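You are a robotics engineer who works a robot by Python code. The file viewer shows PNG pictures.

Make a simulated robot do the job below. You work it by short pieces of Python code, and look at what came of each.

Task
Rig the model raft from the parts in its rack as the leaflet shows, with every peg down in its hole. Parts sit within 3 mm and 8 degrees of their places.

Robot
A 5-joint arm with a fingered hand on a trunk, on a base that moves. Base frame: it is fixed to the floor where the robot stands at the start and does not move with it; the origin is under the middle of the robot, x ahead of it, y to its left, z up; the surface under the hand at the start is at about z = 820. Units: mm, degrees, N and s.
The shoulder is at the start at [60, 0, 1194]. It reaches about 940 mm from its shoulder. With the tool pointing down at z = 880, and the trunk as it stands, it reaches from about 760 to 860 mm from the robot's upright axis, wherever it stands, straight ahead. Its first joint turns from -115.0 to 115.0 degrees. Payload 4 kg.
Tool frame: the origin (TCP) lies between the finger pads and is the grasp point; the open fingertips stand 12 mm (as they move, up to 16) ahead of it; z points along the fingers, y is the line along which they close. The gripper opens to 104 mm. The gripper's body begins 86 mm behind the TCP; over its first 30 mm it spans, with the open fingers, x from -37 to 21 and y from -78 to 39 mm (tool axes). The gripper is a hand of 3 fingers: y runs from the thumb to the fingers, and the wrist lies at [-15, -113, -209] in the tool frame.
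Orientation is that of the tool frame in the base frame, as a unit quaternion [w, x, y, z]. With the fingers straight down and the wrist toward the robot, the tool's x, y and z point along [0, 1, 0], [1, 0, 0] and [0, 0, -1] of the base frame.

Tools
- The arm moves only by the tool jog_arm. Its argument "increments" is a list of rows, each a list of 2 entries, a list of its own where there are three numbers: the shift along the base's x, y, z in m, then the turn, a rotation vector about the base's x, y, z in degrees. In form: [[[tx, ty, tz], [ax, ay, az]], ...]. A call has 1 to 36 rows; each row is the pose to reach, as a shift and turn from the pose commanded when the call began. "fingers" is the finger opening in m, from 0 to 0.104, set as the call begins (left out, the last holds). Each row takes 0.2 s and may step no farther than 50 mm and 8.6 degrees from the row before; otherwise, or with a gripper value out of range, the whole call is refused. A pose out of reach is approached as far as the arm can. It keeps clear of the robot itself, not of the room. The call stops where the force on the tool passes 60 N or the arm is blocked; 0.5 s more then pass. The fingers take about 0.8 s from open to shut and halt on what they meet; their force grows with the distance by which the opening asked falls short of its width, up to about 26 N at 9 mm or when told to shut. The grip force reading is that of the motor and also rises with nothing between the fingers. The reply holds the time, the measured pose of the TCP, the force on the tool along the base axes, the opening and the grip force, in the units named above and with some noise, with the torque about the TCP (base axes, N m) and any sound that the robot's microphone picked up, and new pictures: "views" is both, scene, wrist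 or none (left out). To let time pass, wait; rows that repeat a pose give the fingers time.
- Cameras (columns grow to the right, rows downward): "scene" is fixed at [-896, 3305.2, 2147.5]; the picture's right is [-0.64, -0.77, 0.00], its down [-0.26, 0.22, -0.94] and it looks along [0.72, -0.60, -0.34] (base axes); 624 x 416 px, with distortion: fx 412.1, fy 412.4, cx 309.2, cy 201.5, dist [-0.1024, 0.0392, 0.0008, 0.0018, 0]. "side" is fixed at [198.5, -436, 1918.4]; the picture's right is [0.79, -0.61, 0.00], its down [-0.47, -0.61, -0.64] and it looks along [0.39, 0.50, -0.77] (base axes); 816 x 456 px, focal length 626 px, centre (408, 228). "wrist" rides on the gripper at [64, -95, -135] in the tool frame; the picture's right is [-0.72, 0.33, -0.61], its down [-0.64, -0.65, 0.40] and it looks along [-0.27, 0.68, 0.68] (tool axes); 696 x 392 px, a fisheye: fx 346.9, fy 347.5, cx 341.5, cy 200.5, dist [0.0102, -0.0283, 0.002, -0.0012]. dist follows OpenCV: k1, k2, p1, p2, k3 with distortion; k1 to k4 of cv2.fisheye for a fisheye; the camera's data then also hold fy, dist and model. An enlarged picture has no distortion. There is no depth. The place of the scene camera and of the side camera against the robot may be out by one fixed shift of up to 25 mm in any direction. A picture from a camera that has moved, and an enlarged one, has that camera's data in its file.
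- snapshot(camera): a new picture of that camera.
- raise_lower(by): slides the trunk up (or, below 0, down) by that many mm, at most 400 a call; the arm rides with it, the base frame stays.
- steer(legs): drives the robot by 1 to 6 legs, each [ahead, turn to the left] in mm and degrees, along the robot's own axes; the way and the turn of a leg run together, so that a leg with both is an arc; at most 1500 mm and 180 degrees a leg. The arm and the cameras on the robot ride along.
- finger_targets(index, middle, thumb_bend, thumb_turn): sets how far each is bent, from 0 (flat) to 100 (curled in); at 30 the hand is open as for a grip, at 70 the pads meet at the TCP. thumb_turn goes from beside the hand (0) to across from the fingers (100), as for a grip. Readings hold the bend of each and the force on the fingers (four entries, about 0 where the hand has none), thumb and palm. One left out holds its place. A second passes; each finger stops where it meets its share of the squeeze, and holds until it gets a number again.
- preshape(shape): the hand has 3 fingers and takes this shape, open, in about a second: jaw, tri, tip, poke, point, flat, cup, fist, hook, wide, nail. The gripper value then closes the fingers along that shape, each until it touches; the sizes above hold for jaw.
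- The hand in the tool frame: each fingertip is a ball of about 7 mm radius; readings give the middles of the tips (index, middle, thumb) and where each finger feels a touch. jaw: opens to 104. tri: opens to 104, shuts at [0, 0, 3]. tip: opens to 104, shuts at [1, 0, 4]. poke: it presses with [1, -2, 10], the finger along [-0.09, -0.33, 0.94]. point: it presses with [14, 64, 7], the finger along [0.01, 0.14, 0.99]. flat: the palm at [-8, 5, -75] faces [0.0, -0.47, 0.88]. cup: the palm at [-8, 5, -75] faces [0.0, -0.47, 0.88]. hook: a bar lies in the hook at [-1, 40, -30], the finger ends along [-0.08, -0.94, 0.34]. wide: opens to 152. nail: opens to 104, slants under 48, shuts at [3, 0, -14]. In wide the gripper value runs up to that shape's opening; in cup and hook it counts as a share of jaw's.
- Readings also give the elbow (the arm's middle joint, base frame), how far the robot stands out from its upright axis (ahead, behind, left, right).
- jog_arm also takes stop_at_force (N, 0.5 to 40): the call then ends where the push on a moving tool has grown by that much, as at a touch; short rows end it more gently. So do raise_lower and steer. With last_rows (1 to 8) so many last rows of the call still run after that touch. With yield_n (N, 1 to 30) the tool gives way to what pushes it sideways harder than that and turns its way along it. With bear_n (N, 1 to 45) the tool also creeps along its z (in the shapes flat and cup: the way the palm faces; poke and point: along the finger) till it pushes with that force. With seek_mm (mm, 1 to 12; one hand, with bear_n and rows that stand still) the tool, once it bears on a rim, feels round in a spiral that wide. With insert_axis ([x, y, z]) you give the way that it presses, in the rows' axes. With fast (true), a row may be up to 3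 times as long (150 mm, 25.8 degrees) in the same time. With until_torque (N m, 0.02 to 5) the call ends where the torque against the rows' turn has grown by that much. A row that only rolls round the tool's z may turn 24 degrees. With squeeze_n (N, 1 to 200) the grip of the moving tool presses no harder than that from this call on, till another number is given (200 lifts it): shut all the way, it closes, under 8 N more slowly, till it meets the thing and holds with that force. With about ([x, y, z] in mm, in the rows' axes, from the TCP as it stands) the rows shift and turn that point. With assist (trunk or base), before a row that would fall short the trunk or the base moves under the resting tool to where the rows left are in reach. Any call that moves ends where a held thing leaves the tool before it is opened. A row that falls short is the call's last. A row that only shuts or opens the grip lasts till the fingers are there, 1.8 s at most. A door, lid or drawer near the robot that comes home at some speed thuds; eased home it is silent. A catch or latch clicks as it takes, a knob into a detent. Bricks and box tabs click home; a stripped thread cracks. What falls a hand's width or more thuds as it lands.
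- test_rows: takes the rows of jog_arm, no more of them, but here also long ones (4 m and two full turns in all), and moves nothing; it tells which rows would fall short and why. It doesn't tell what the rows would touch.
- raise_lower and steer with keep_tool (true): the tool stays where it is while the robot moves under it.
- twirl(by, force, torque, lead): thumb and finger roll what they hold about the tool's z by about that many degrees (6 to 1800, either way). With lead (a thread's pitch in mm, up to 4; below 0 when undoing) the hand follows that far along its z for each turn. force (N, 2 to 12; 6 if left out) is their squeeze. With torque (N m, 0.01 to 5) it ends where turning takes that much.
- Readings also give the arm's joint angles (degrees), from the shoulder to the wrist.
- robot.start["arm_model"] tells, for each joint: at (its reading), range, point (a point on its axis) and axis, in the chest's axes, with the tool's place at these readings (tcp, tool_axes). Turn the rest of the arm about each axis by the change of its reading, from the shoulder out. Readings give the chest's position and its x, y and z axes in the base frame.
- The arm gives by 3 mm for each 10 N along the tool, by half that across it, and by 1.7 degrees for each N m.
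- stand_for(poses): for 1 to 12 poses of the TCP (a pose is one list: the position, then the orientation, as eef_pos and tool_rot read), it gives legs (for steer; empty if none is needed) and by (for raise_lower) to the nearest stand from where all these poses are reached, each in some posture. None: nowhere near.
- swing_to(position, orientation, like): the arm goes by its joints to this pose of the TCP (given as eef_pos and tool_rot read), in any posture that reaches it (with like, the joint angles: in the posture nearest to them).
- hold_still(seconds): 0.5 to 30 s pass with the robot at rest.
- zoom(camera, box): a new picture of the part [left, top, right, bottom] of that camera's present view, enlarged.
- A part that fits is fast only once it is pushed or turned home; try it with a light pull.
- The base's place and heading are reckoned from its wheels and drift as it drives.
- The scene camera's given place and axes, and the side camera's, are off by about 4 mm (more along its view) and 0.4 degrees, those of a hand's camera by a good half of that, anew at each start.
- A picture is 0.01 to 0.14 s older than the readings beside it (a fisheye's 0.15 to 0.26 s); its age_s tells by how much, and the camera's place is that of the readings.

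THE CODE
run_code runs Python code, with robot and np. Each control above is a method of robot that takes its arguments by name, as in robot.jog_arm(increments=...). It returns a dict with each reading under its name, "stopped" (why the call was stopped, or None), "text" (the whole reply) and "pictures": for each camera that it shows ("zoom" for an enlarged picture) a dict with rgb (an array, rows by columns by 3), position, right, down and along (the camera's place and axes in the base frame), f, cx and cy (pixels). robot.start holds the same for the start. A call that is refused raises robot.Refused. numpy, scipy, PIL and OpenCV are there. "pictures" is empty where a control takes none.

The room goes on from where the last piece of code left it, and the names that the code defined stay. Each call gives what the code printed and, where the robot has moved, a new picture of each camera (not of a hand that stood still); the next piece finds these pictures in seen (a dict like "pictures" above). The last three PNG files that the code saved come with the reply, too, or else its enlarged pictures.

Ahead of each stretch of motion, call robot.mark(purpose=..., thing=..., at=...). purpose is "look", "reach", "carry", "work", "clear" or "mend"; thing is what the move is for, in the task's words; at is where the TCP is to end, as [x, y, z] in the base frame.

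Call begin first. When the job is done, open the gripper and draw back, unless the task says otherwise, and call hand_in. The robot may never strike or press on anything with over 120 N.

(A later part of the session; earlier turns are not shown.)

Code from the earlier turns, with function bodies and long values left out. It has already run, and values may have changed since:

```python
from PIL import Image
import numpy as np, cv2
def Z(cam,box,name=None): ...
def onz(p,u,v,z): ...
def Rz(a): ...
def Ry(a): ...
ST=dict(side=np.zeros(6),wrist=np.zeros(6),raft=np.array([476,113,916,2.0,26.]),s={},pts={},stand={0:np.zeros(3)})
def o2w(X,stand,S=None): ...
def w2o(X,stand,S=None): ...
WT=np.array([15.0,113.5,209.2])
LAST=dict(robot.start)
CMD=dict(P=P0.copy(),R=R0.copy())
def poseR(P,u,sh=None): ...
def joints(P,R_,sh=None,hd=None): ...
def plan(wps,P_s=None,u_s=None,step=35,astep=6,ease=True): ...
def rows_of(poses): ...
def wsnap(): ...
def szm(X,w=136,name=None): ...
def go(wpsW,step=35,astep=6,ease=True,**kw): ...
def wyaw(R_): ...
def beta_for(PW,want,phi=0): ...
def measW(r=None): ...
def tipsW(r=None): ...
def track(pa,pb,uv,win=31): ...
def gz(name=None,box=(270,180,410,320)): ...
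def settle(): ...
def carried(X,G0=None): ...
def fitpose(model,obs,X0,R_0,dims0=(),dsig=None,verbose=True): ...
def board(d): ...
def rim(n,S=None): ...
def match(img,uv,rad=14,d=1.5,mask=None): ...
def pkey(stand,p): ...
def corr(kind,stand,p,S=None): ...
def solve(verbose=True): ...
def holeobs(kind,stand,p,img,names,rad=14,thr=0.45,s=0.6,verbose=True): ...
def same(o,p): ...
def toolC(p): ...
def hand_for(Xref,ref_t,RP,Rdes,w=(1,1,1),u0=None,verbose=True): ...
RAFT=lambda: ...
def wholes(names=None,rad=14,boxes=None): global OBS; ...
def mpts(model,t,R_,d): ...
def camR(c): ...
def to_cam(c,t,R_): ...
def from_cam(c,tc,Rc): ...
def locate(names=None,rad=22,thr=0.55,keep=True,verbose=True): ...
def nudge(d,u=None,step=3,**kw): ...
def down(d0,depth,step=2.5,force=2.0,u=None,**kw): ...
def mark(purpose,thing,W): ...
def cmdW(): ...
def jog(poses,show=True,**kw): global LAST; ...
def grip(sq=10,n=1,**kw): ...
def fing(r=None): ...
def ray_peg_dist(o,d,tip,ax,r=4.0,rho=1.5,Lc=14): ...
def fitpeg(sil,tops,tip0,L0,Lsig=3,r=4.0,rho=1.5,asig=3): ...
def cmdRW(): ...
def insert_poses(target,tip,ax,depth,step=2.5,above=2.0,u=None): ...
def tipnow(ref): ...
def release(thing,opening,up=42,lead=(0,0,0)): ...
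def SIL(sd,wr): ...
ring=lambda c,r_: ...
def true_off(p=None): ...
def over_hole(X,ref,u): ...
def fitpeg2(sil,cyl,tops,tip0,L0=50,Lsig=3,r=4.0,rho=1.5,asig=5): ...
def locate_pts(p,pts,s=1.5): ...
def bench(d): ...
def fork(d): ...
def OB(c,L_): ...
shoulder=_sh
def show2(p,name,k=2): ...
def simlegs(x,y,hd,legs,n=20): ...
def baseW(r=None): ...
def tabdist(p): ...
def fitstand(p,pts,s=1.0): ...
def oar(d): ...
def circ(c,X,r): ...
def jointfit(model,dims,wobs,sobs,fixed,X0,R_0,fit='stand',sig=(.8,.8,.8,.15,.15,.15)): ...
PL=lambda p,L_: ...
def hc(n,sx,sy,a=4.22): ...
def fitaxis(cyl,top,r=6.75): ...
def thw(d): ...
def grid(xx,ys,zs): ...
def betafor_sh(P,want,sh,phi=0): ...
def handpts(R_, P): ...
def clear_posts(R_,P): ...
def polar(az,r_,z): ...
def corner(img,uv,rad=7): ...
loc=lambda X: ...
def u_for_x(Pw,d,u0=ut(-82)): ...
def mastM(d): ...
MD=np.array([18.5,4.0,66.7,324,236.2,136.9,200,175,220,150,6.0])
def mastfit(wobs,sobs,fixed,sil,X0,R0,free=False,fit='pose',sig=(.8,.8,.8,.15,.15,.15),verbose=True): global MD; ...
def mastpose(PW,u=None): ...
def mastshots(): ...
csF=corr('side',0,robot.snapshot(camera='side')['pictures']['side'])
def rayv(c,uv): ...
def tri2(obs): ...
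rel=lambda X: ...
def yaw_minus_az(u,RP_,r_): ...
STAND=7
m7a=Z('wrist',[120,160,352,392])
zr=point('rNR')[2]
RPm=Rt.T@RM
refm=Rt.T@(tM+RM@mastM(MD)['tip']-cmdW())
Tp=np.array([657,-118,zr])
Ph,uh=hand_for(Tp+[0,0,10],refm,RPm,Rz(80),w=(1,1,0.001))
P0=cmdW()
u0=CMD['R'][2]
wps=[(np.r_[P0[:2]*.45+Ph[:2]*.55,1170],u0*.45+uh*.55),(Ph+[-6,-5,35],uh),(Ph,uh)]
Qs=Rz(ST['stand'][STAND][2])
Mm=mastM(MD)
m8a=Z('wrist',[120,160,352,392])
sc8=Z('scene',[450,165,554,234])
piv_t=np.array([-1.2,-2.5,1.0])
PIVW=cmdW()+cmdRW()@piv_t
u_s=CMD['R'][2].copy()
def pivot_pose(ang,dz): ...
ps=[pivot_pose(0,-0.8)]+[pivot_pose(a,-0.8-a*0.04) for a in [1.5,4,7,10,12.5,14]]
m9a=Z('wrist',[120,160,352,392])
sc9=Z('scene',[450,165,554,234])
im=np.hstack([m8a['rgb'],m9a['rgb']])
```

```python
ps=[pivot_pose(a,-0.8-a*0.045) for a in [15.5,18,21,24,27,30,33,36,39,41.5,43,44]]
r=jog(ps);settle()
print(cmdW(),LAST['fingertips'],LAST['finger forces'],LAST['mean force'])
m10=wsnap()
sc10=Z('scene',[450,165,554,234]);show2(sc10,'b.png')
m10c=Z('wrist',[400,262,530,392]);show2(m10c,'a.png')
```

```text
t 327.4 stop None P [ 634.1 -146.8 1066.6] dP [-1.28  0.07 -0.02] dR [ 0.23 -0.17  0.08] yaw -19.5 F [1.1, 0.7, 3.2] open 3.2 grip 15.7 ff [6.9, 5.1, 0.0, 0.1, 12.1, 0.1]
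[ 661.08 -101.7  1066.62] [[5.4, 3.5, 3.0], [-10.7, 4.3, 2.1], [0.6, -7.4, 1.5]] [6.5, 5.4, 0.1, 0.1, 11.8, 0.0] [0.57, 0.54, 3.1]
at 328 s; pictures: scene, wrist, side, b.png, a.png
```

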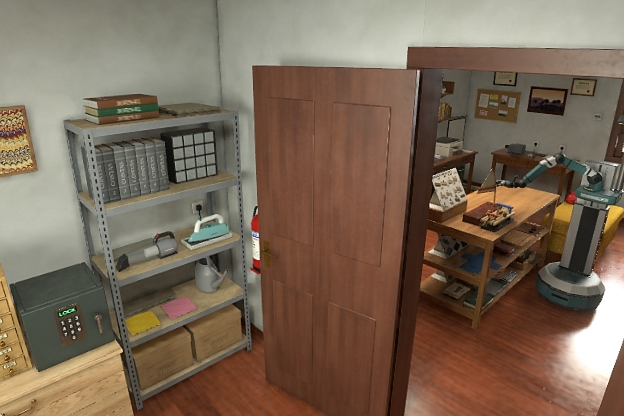

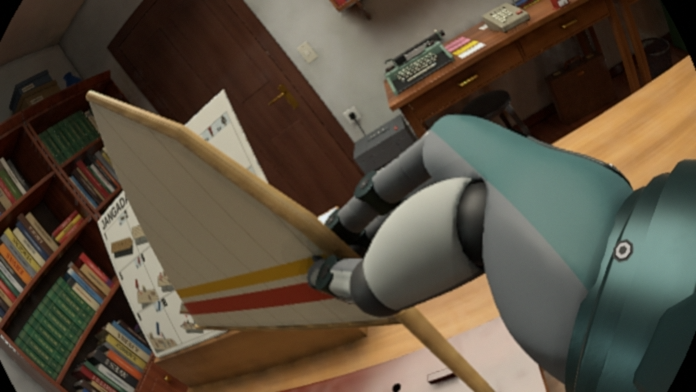

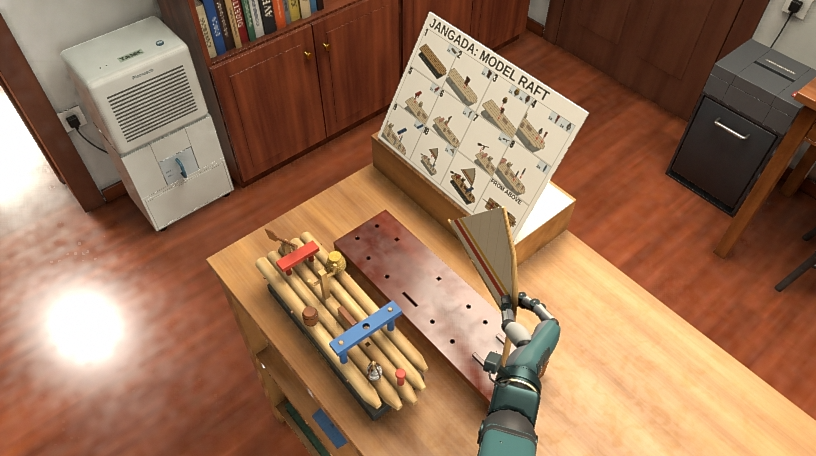

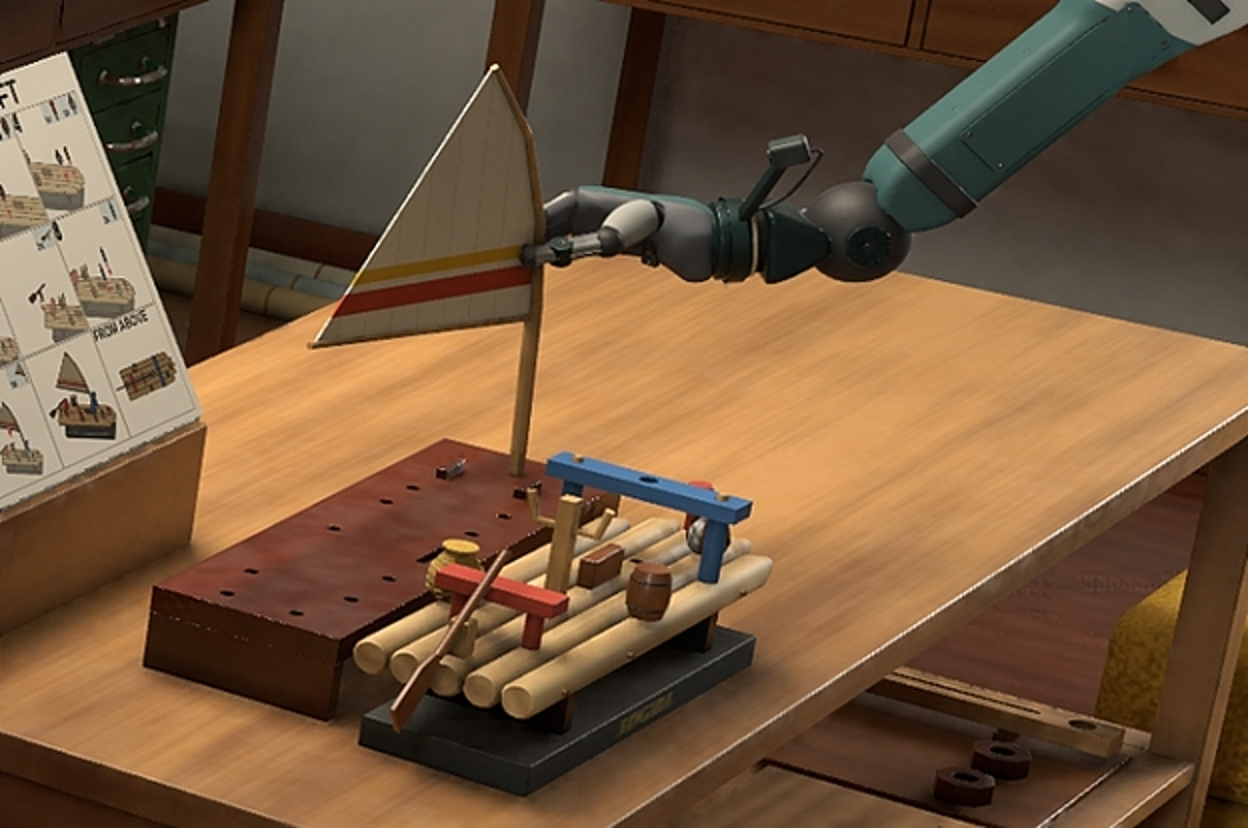

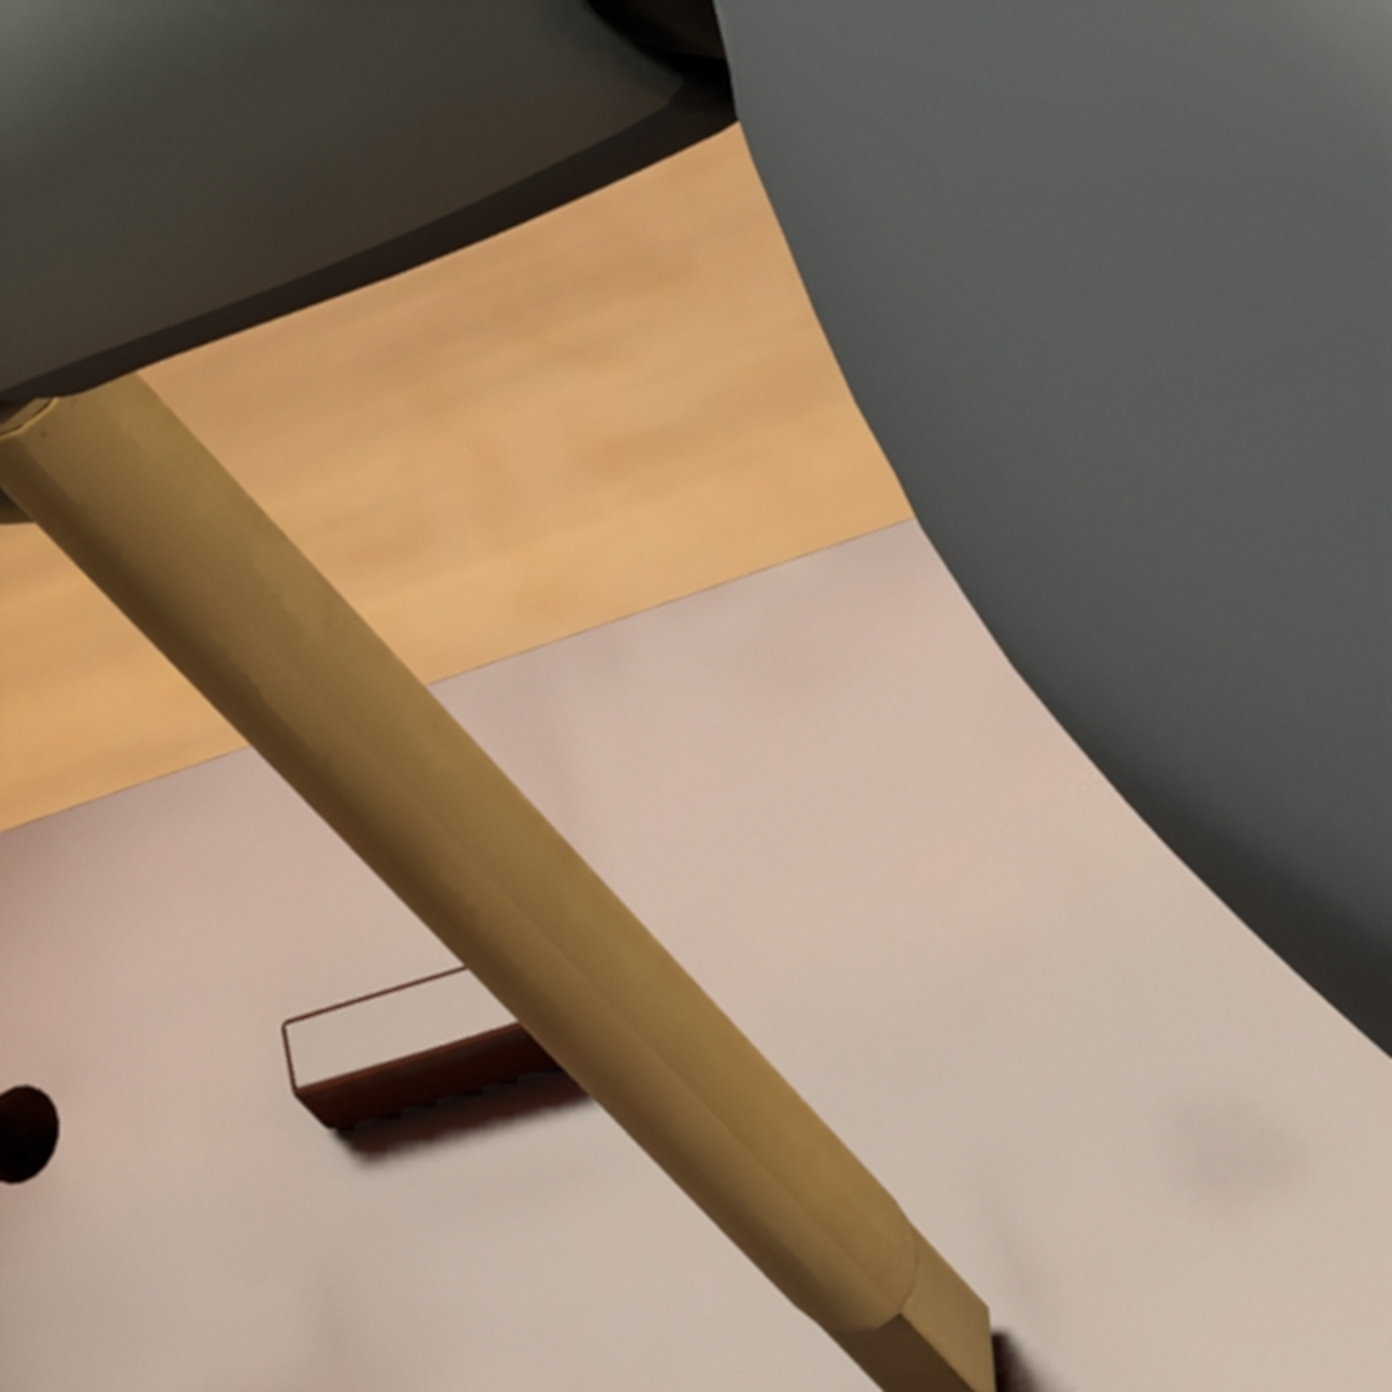

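```python
mark('carry','mast',[476.7,64.6,908.2+165])
Pc=cmdW();uc=CMD['R'][2].copy()
ps=[(CMD['P'].copy(),CMD['R'].copy())]*2+[(w2o(Pc+[0,0,z],STAND),poseR(w2o(Pc+[0,0,z],STAND),uc)) for z in [1.5,4,9,16,25,33,38,40]]
r=jog(ps,squeeze_n=24);settle()
print(cmdW(),LAST['fingertips'],LAST['finger forces'],LAST['mean force'])
m11c=Z('wrist',[390,232,550,392]);show2(m11c,'a.png')
m11a=Z('wrist',[50,70,330,350]);show2(m11a,'b.png')
m11s=Z('side',[400,170,600,282]);show2(m11s,'c.png')
```

```text
t 330.3 stop None P [ 634.7 -147.5 1104.9] dP [-0.68 -0.63 -1.72] dR [ 0.23 -0.17  0.08] yaw -19.5 F [-0.6, -0.6, -0.7] open 1.7 grip 24.4 ff [13.7, 11.7, 0.0, 0.0, 22.2, 0.0]
[ 661.08 -101.7  1106.62] [[3.4, 2.7, 3.0], [-7.8, 5.1, 2.5], [-3.7, -7.0, 2.3]] [14.8, 11.4, 0.1, 0.1, 21.2, 0.0] [-0.01, 0.17, -0.54]
at 331 s; pictures: scene, wrist, side, a.png, b.png, c.png
```

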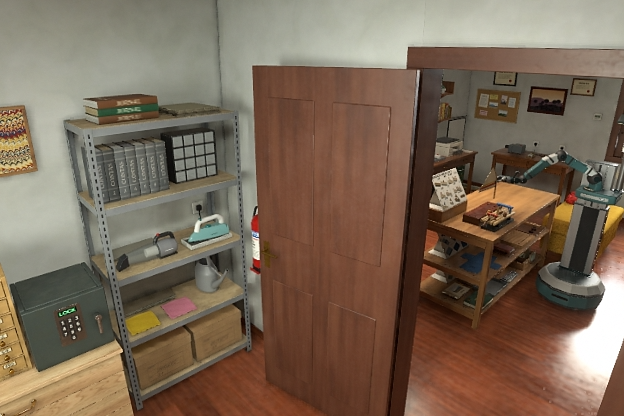

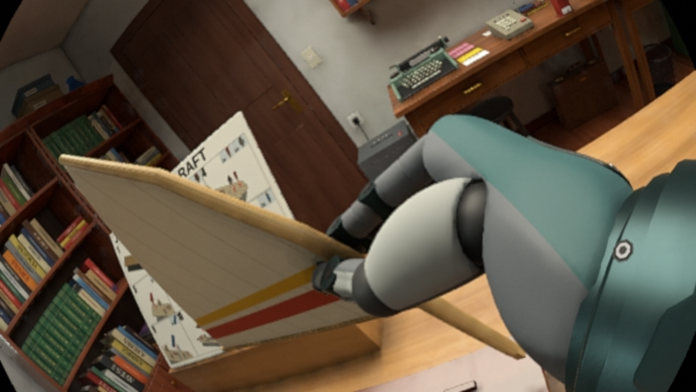

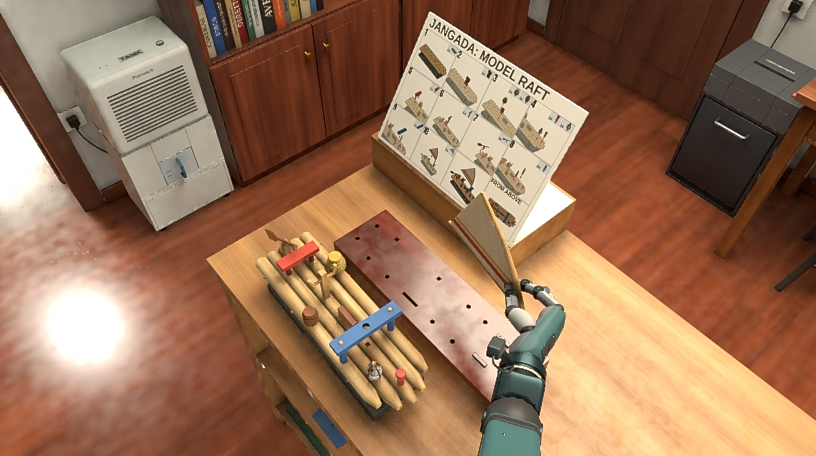

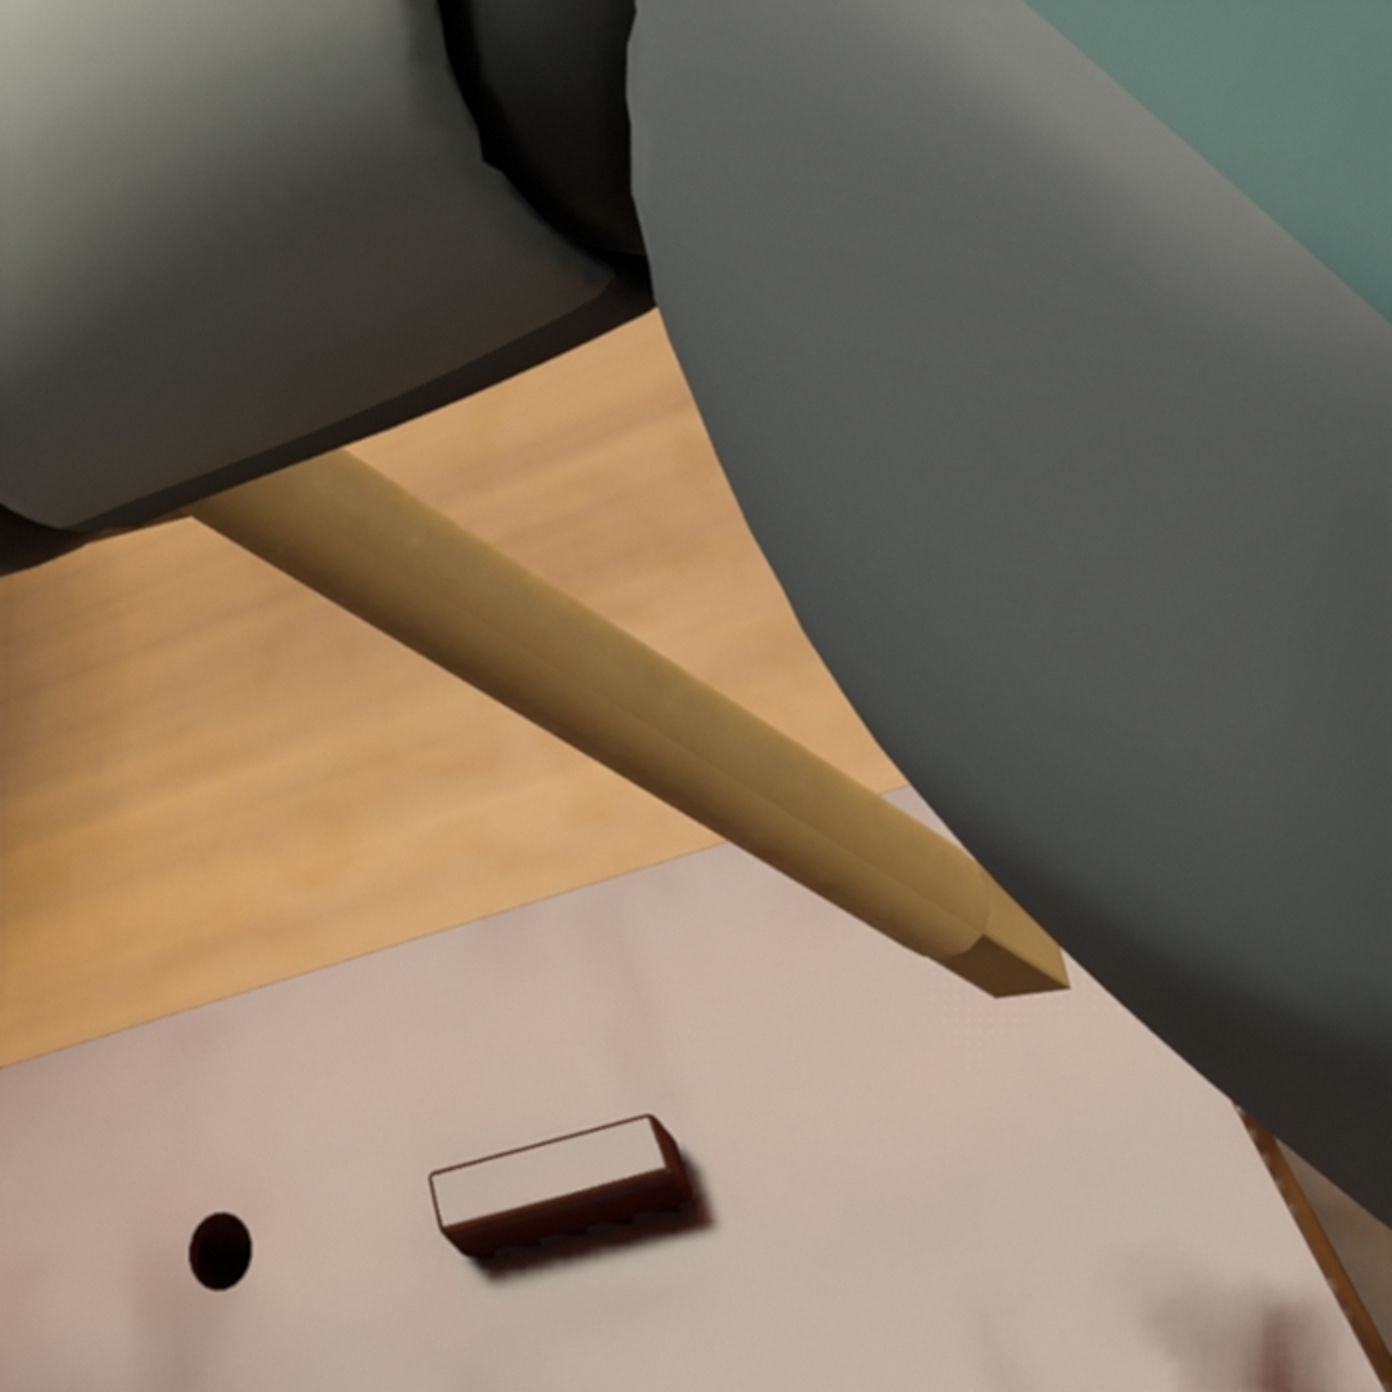

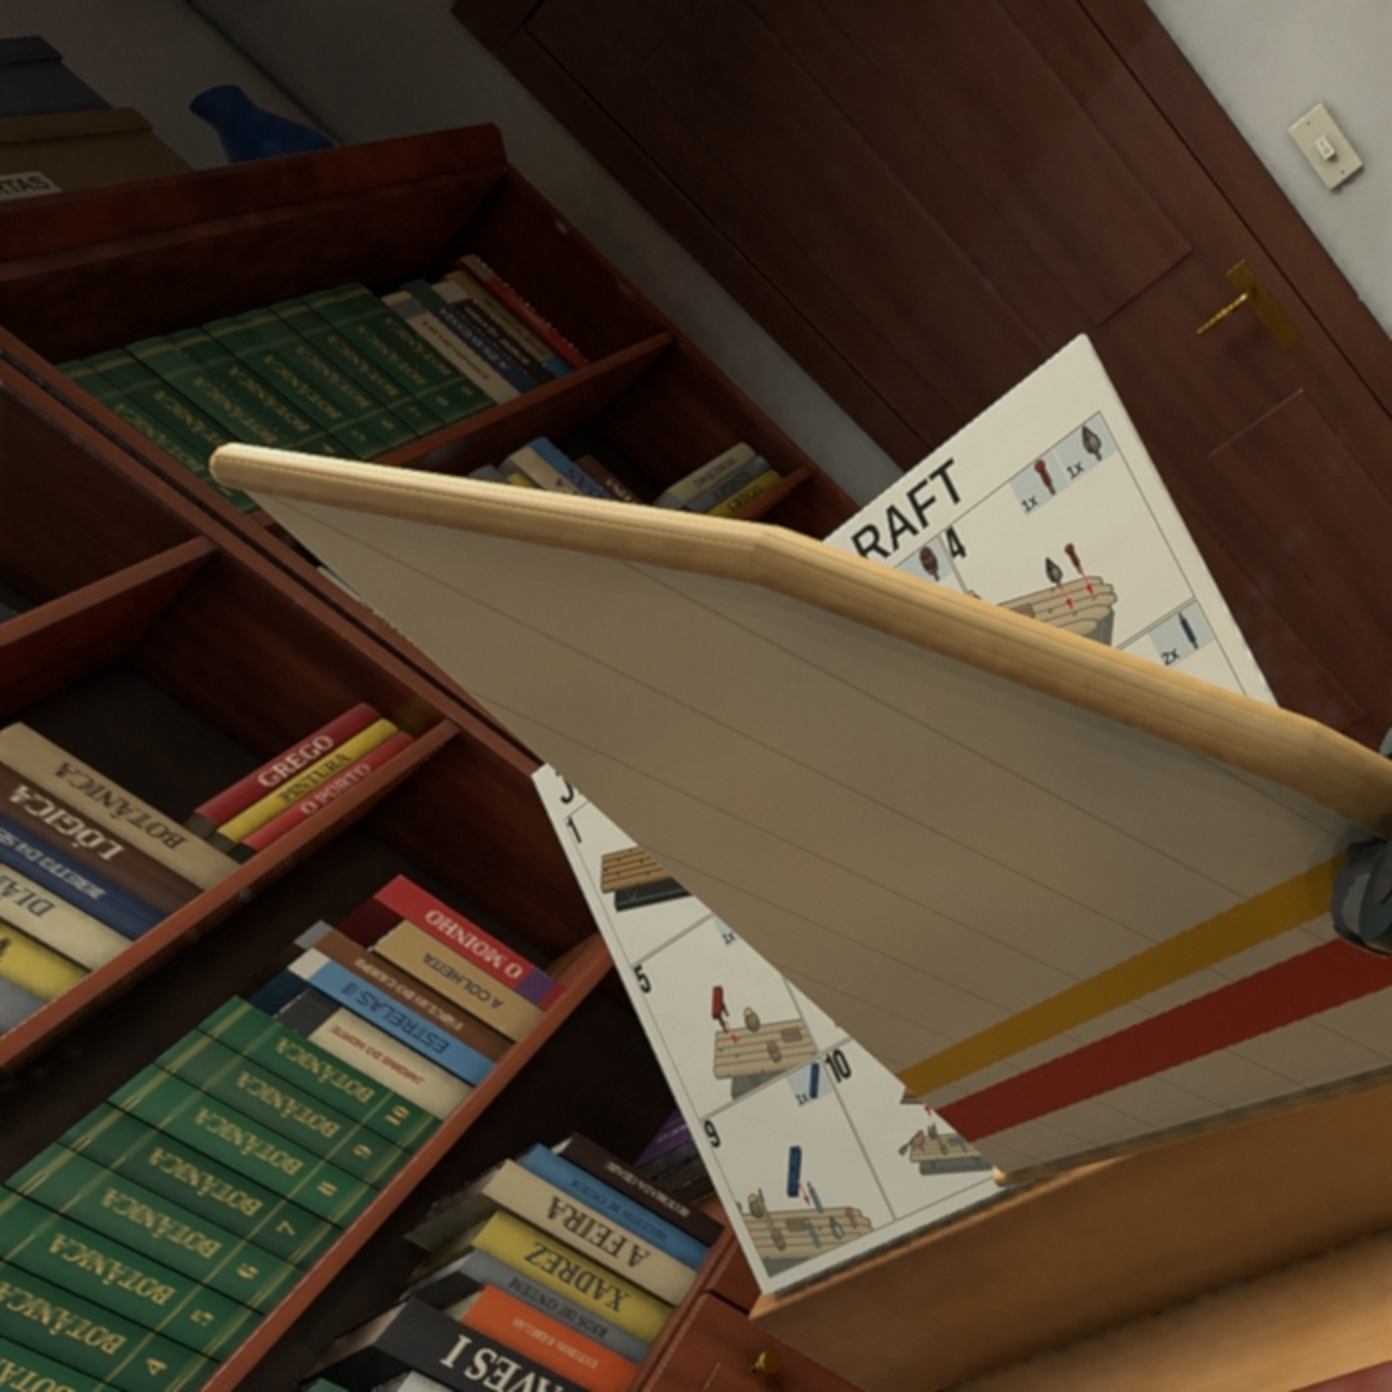

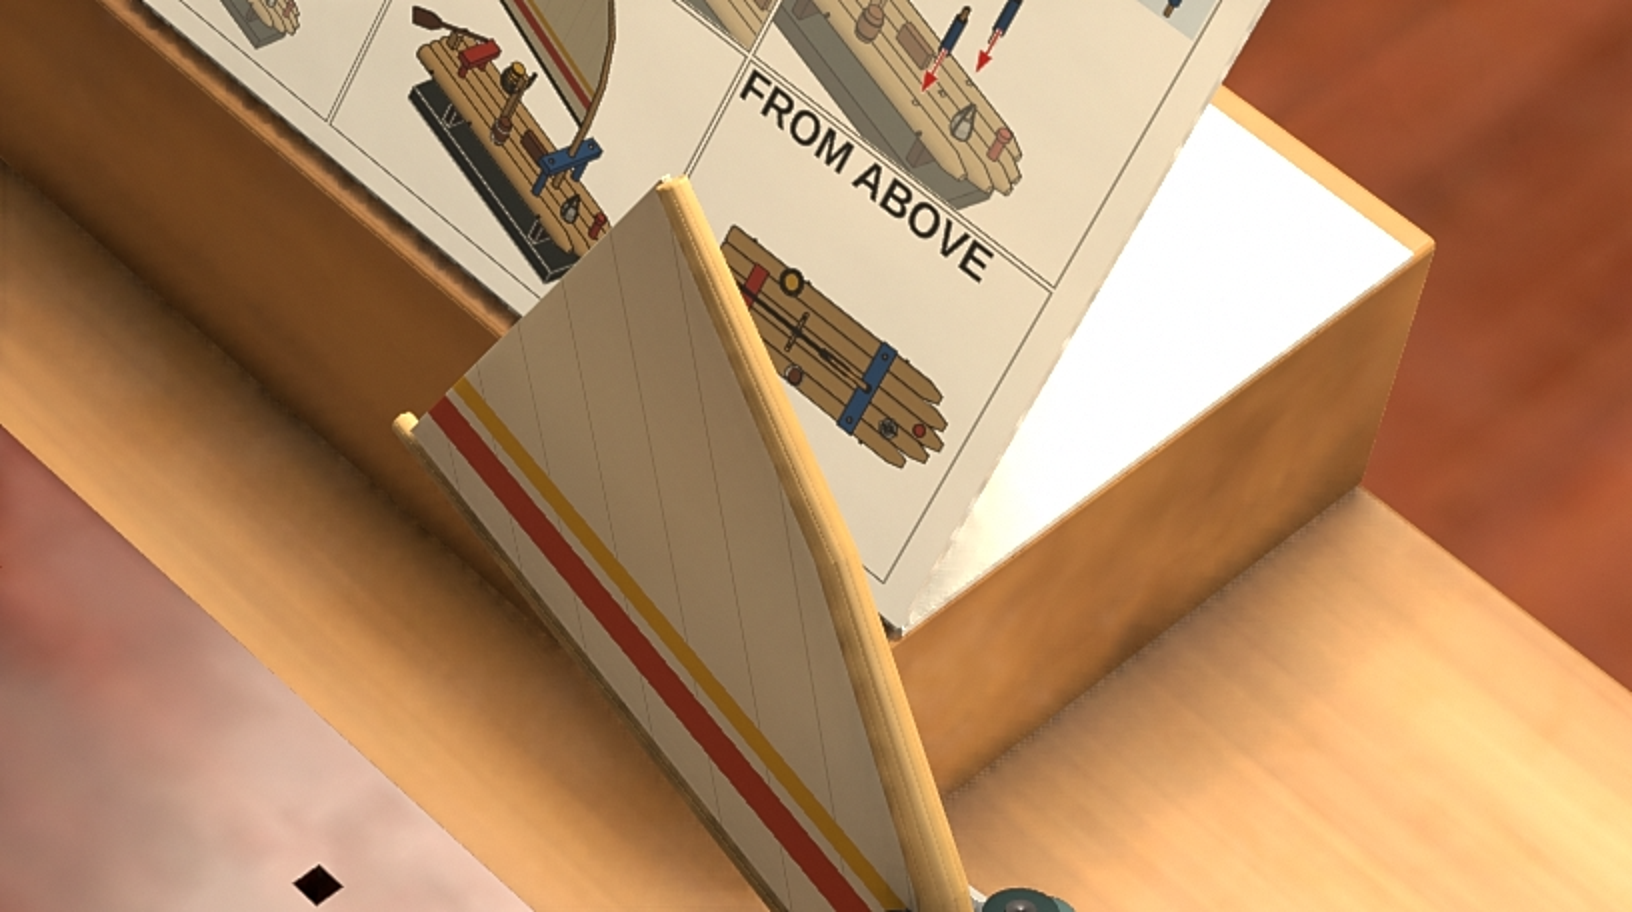

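```python
wobs=PL(m11c,[('mp',(1070,988),1.5),('pp',(996,997),1.5)])+PL(m11a,[('top',(228,466),2),('boom',(999,1177),3),('yt',(901,1077),1.5),('rb',(973,1141),1.5)])
sobs=PL(m11s,[('top',(672,183),2),('boom',(403,419),2),('yt',(462,378),2),('rb',(428,412),2)])
silw=[(m11c,'wrist',u) for u in [(345,449),(880,797),(190,516),(925,955)]]
fixed=PL(m11c,[('rp2',(220,1251),1.5)])
R0=Rz(75)@Ry(10)
tM,RM=mastfit(wobs,sobs,fixed,silw,cmdW()-R0@[20,0,165],R0,fit='pose')
Rt=cmdRW();RPm=Rt.T@RM;refm=Rt.T@(tM+RM@mastM(MD)['tip']-cmdW());print(RPm,refm,true_off(m11a))
tipsT=np.array(LAST['fingertips'])
print('tips in mast frame',(cmdW()+tipsT@Rt.T-tM)@RM)
print(yaw_minus_az(RPm[:,2],RPm,800))
print(LAST['touch'])
```

```text
t [ 675.01 -156.77  948.5 ] rot [-8.69 12.05 78.68] sd [0.59 0.47 0.78 0.15 0.17 0.14] cam [0.38 0.11 0.45 0.19 0.13 0.02] stand [12.48 40.2   3.1 ] rms 0.79 max 2.0
[ 0.5  0.1  0.6  1.3  0.9  0.1  0.2 -0.5  0.5 -0.3  1.2 -0.3  0.5  0.1 -2.  -0.9 -1.   0.3 -1.9  0.4  0.2  1.2  0.8 -0.5  0.5  0.1  0.1  0.3  0.9 -0.3  0.8
 -0.7]
[[-0.01 -0.16  0.99]
 [-0.09 -0.98 -0.16]
 [ 1.   -0.09 -0.  ]] [-182.53   29.72  -16.24] (array([ 0.56, -3.41, -0.73]), array([-0.44, -0.65, -1.82]))
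tips in mast frame [[ 19.82  -4.26 170.06]
 [ 19.21  -4.83 158.63]
 [ 20.07   6.45 164.57]]
39.53237080548022
[[2.2, 0.1, 1.1], [-7.8, 2.3, 0.6], [-1.8, -3.8, 0.6]]
at 331 s; pictures: none, as the robot has not moved
```

```python
uM=RPm[:,2].copy()
Ph,uh=hand_for(np.array([481,-40,997.]),refm,RPm,Rz(92),w=(1,1,0.001))
P0=cmdW();u0=CMD['R'][2]
wps=[(np.r_[P0[:2]*.8+Ph[:2]*.2,1150],u0*.6+uh*.4),(np.r_[P0[:2]*.45+Ph[:2]*.55,Ph[2]],u0*.1+uh*.9),(Ph,uh)]
ps=plan([(w2o(p,STAND),u) for p,u in wps],step=18,astep=2.5)
for P_,R_ in ps[::2]+ps[-1:]:
    Rw=Qs@R_;W=o2w(P_,STAND);tip=W+Rw@refm;print(np.round(W),'tip',np.round(tip),'boom',np.round(tip+Rw@RPm@(Mm['boom']-Mm['tip'])),'wrist',np.round(W-Rw@WT),joints(P_,R_))
t=robot.test_rows(increments=rows_of(ps))['text'];print(t)
assert t.startswith('every row')
r=jog(ps);settle()
print(cmdW(),LAST['fingertips'],LAST['finger forces'],LAST['mean force'])
m12c=Z('wrist',[390,232,550,392]);show2(m12c,'a.png')
m12a=Z('wrist',[50,70,330,350]);show2(m12a,'b.png')
m12s=szm(np.array([[481,80,1230]]),220);show2(m12s,'c.png')
```

```text
hand [ 481.37  -22.87 1181.86] u [ 0.99 -0.16 -0.  ] left [-0.   -0.   -0.54]
[ 658. -100. 1112.] tip [ 673. -158.  936.] boom [ 701.  103. 1038.] wrist [ 490. -268. 1137.] [ 56.8  53.7  82.1 -37.2 572.5]
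[ 640.  -93. 1136.] tip [ 652. -141.  957.] boom [ 680.  115. 1070.] wrist [ 476. -264. 1156.] [ 55.5  50.3  85.1 -37.4 561.9]
[ 617.  -82. 1157.] tip [ 625. -121.  975.] boom [ 650.  129. 1102.] wrist [ 456. -258. 1172.] [ 53.8  47.   88.5 -38.2 549.3]
[ 590.  -71. 1174.] tip [594. -99. 990.] boom [ 616.  144. 1131.] wrist [ 435. -251. 1184.] [ 51.9  44.1  91.7 -39.4 537.1]
[ 561.  -58. 1182.] tip [561. -79. 997.] boom [ 579.  159. 1146.] wrist [ 412. -244. 1188.] [ 49.6  42.1  94.8 -40.9 524.9]
[ 530.  -44. 1182.] tip [530. -63. 997.] boom [ 539.  174. 1149.] wrist [ 389. -236. 1187.] [ 47.2  40.8  97.5 -42.6 513.8]
[ 500.  -31. 1182.] tip [499. -48. 997.] boom [ 499.  188. 1150.] wrist [ 367. -229. 1186.] [ 44.8  39.7  99.9 -43.9 504. ]
[ 481.  -23. 1182.] tip [481. -40. 997.] boom [ 475.  196. 1151.] wrist [ 353. -224. 1186.] [ 43.3  39.1 101.1 -44.5 498.9]
[ 481.  -23. 1182.] tip [481. -40. 997.] boom [ 475.  196. 1151.] wrist [ 353. -224. 1186.] [ 43.3  39.1 101.1 -44.5 498.9]
every row is in reach
fingertips at the last pose, as now bent (base frame): [[464.0, -56.0, 1183.0], [464.0, -57.0, 1172.0], [453.0, -56.0, 1179.0]]
t 334.3 stop None P [ 460.1  -59.7 1181.7] dP [-0.09 -1.25 -0.16] dR [-0.01 -0.13 -0.18] yaw -7.1 F [-1.5, 0.5, -0.6] open 0.5 grip 23.4 ff [21.9, 4.9, 0.0, 0.1, 26.1, 0.0]
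[ 481.37  -22.87 1181.86] [[5.1, 6.2, 4.0], [-10.4, 1.0, 1.2], [7.3, -4.0, 0.7]] [21.5, 5.9, 0.0, 0.0, 26.7, 0.0] [0.01, 0.07, -0.15]
at 335 s; pictures: scene, wrist, side, a.png, b.png, c.png
```

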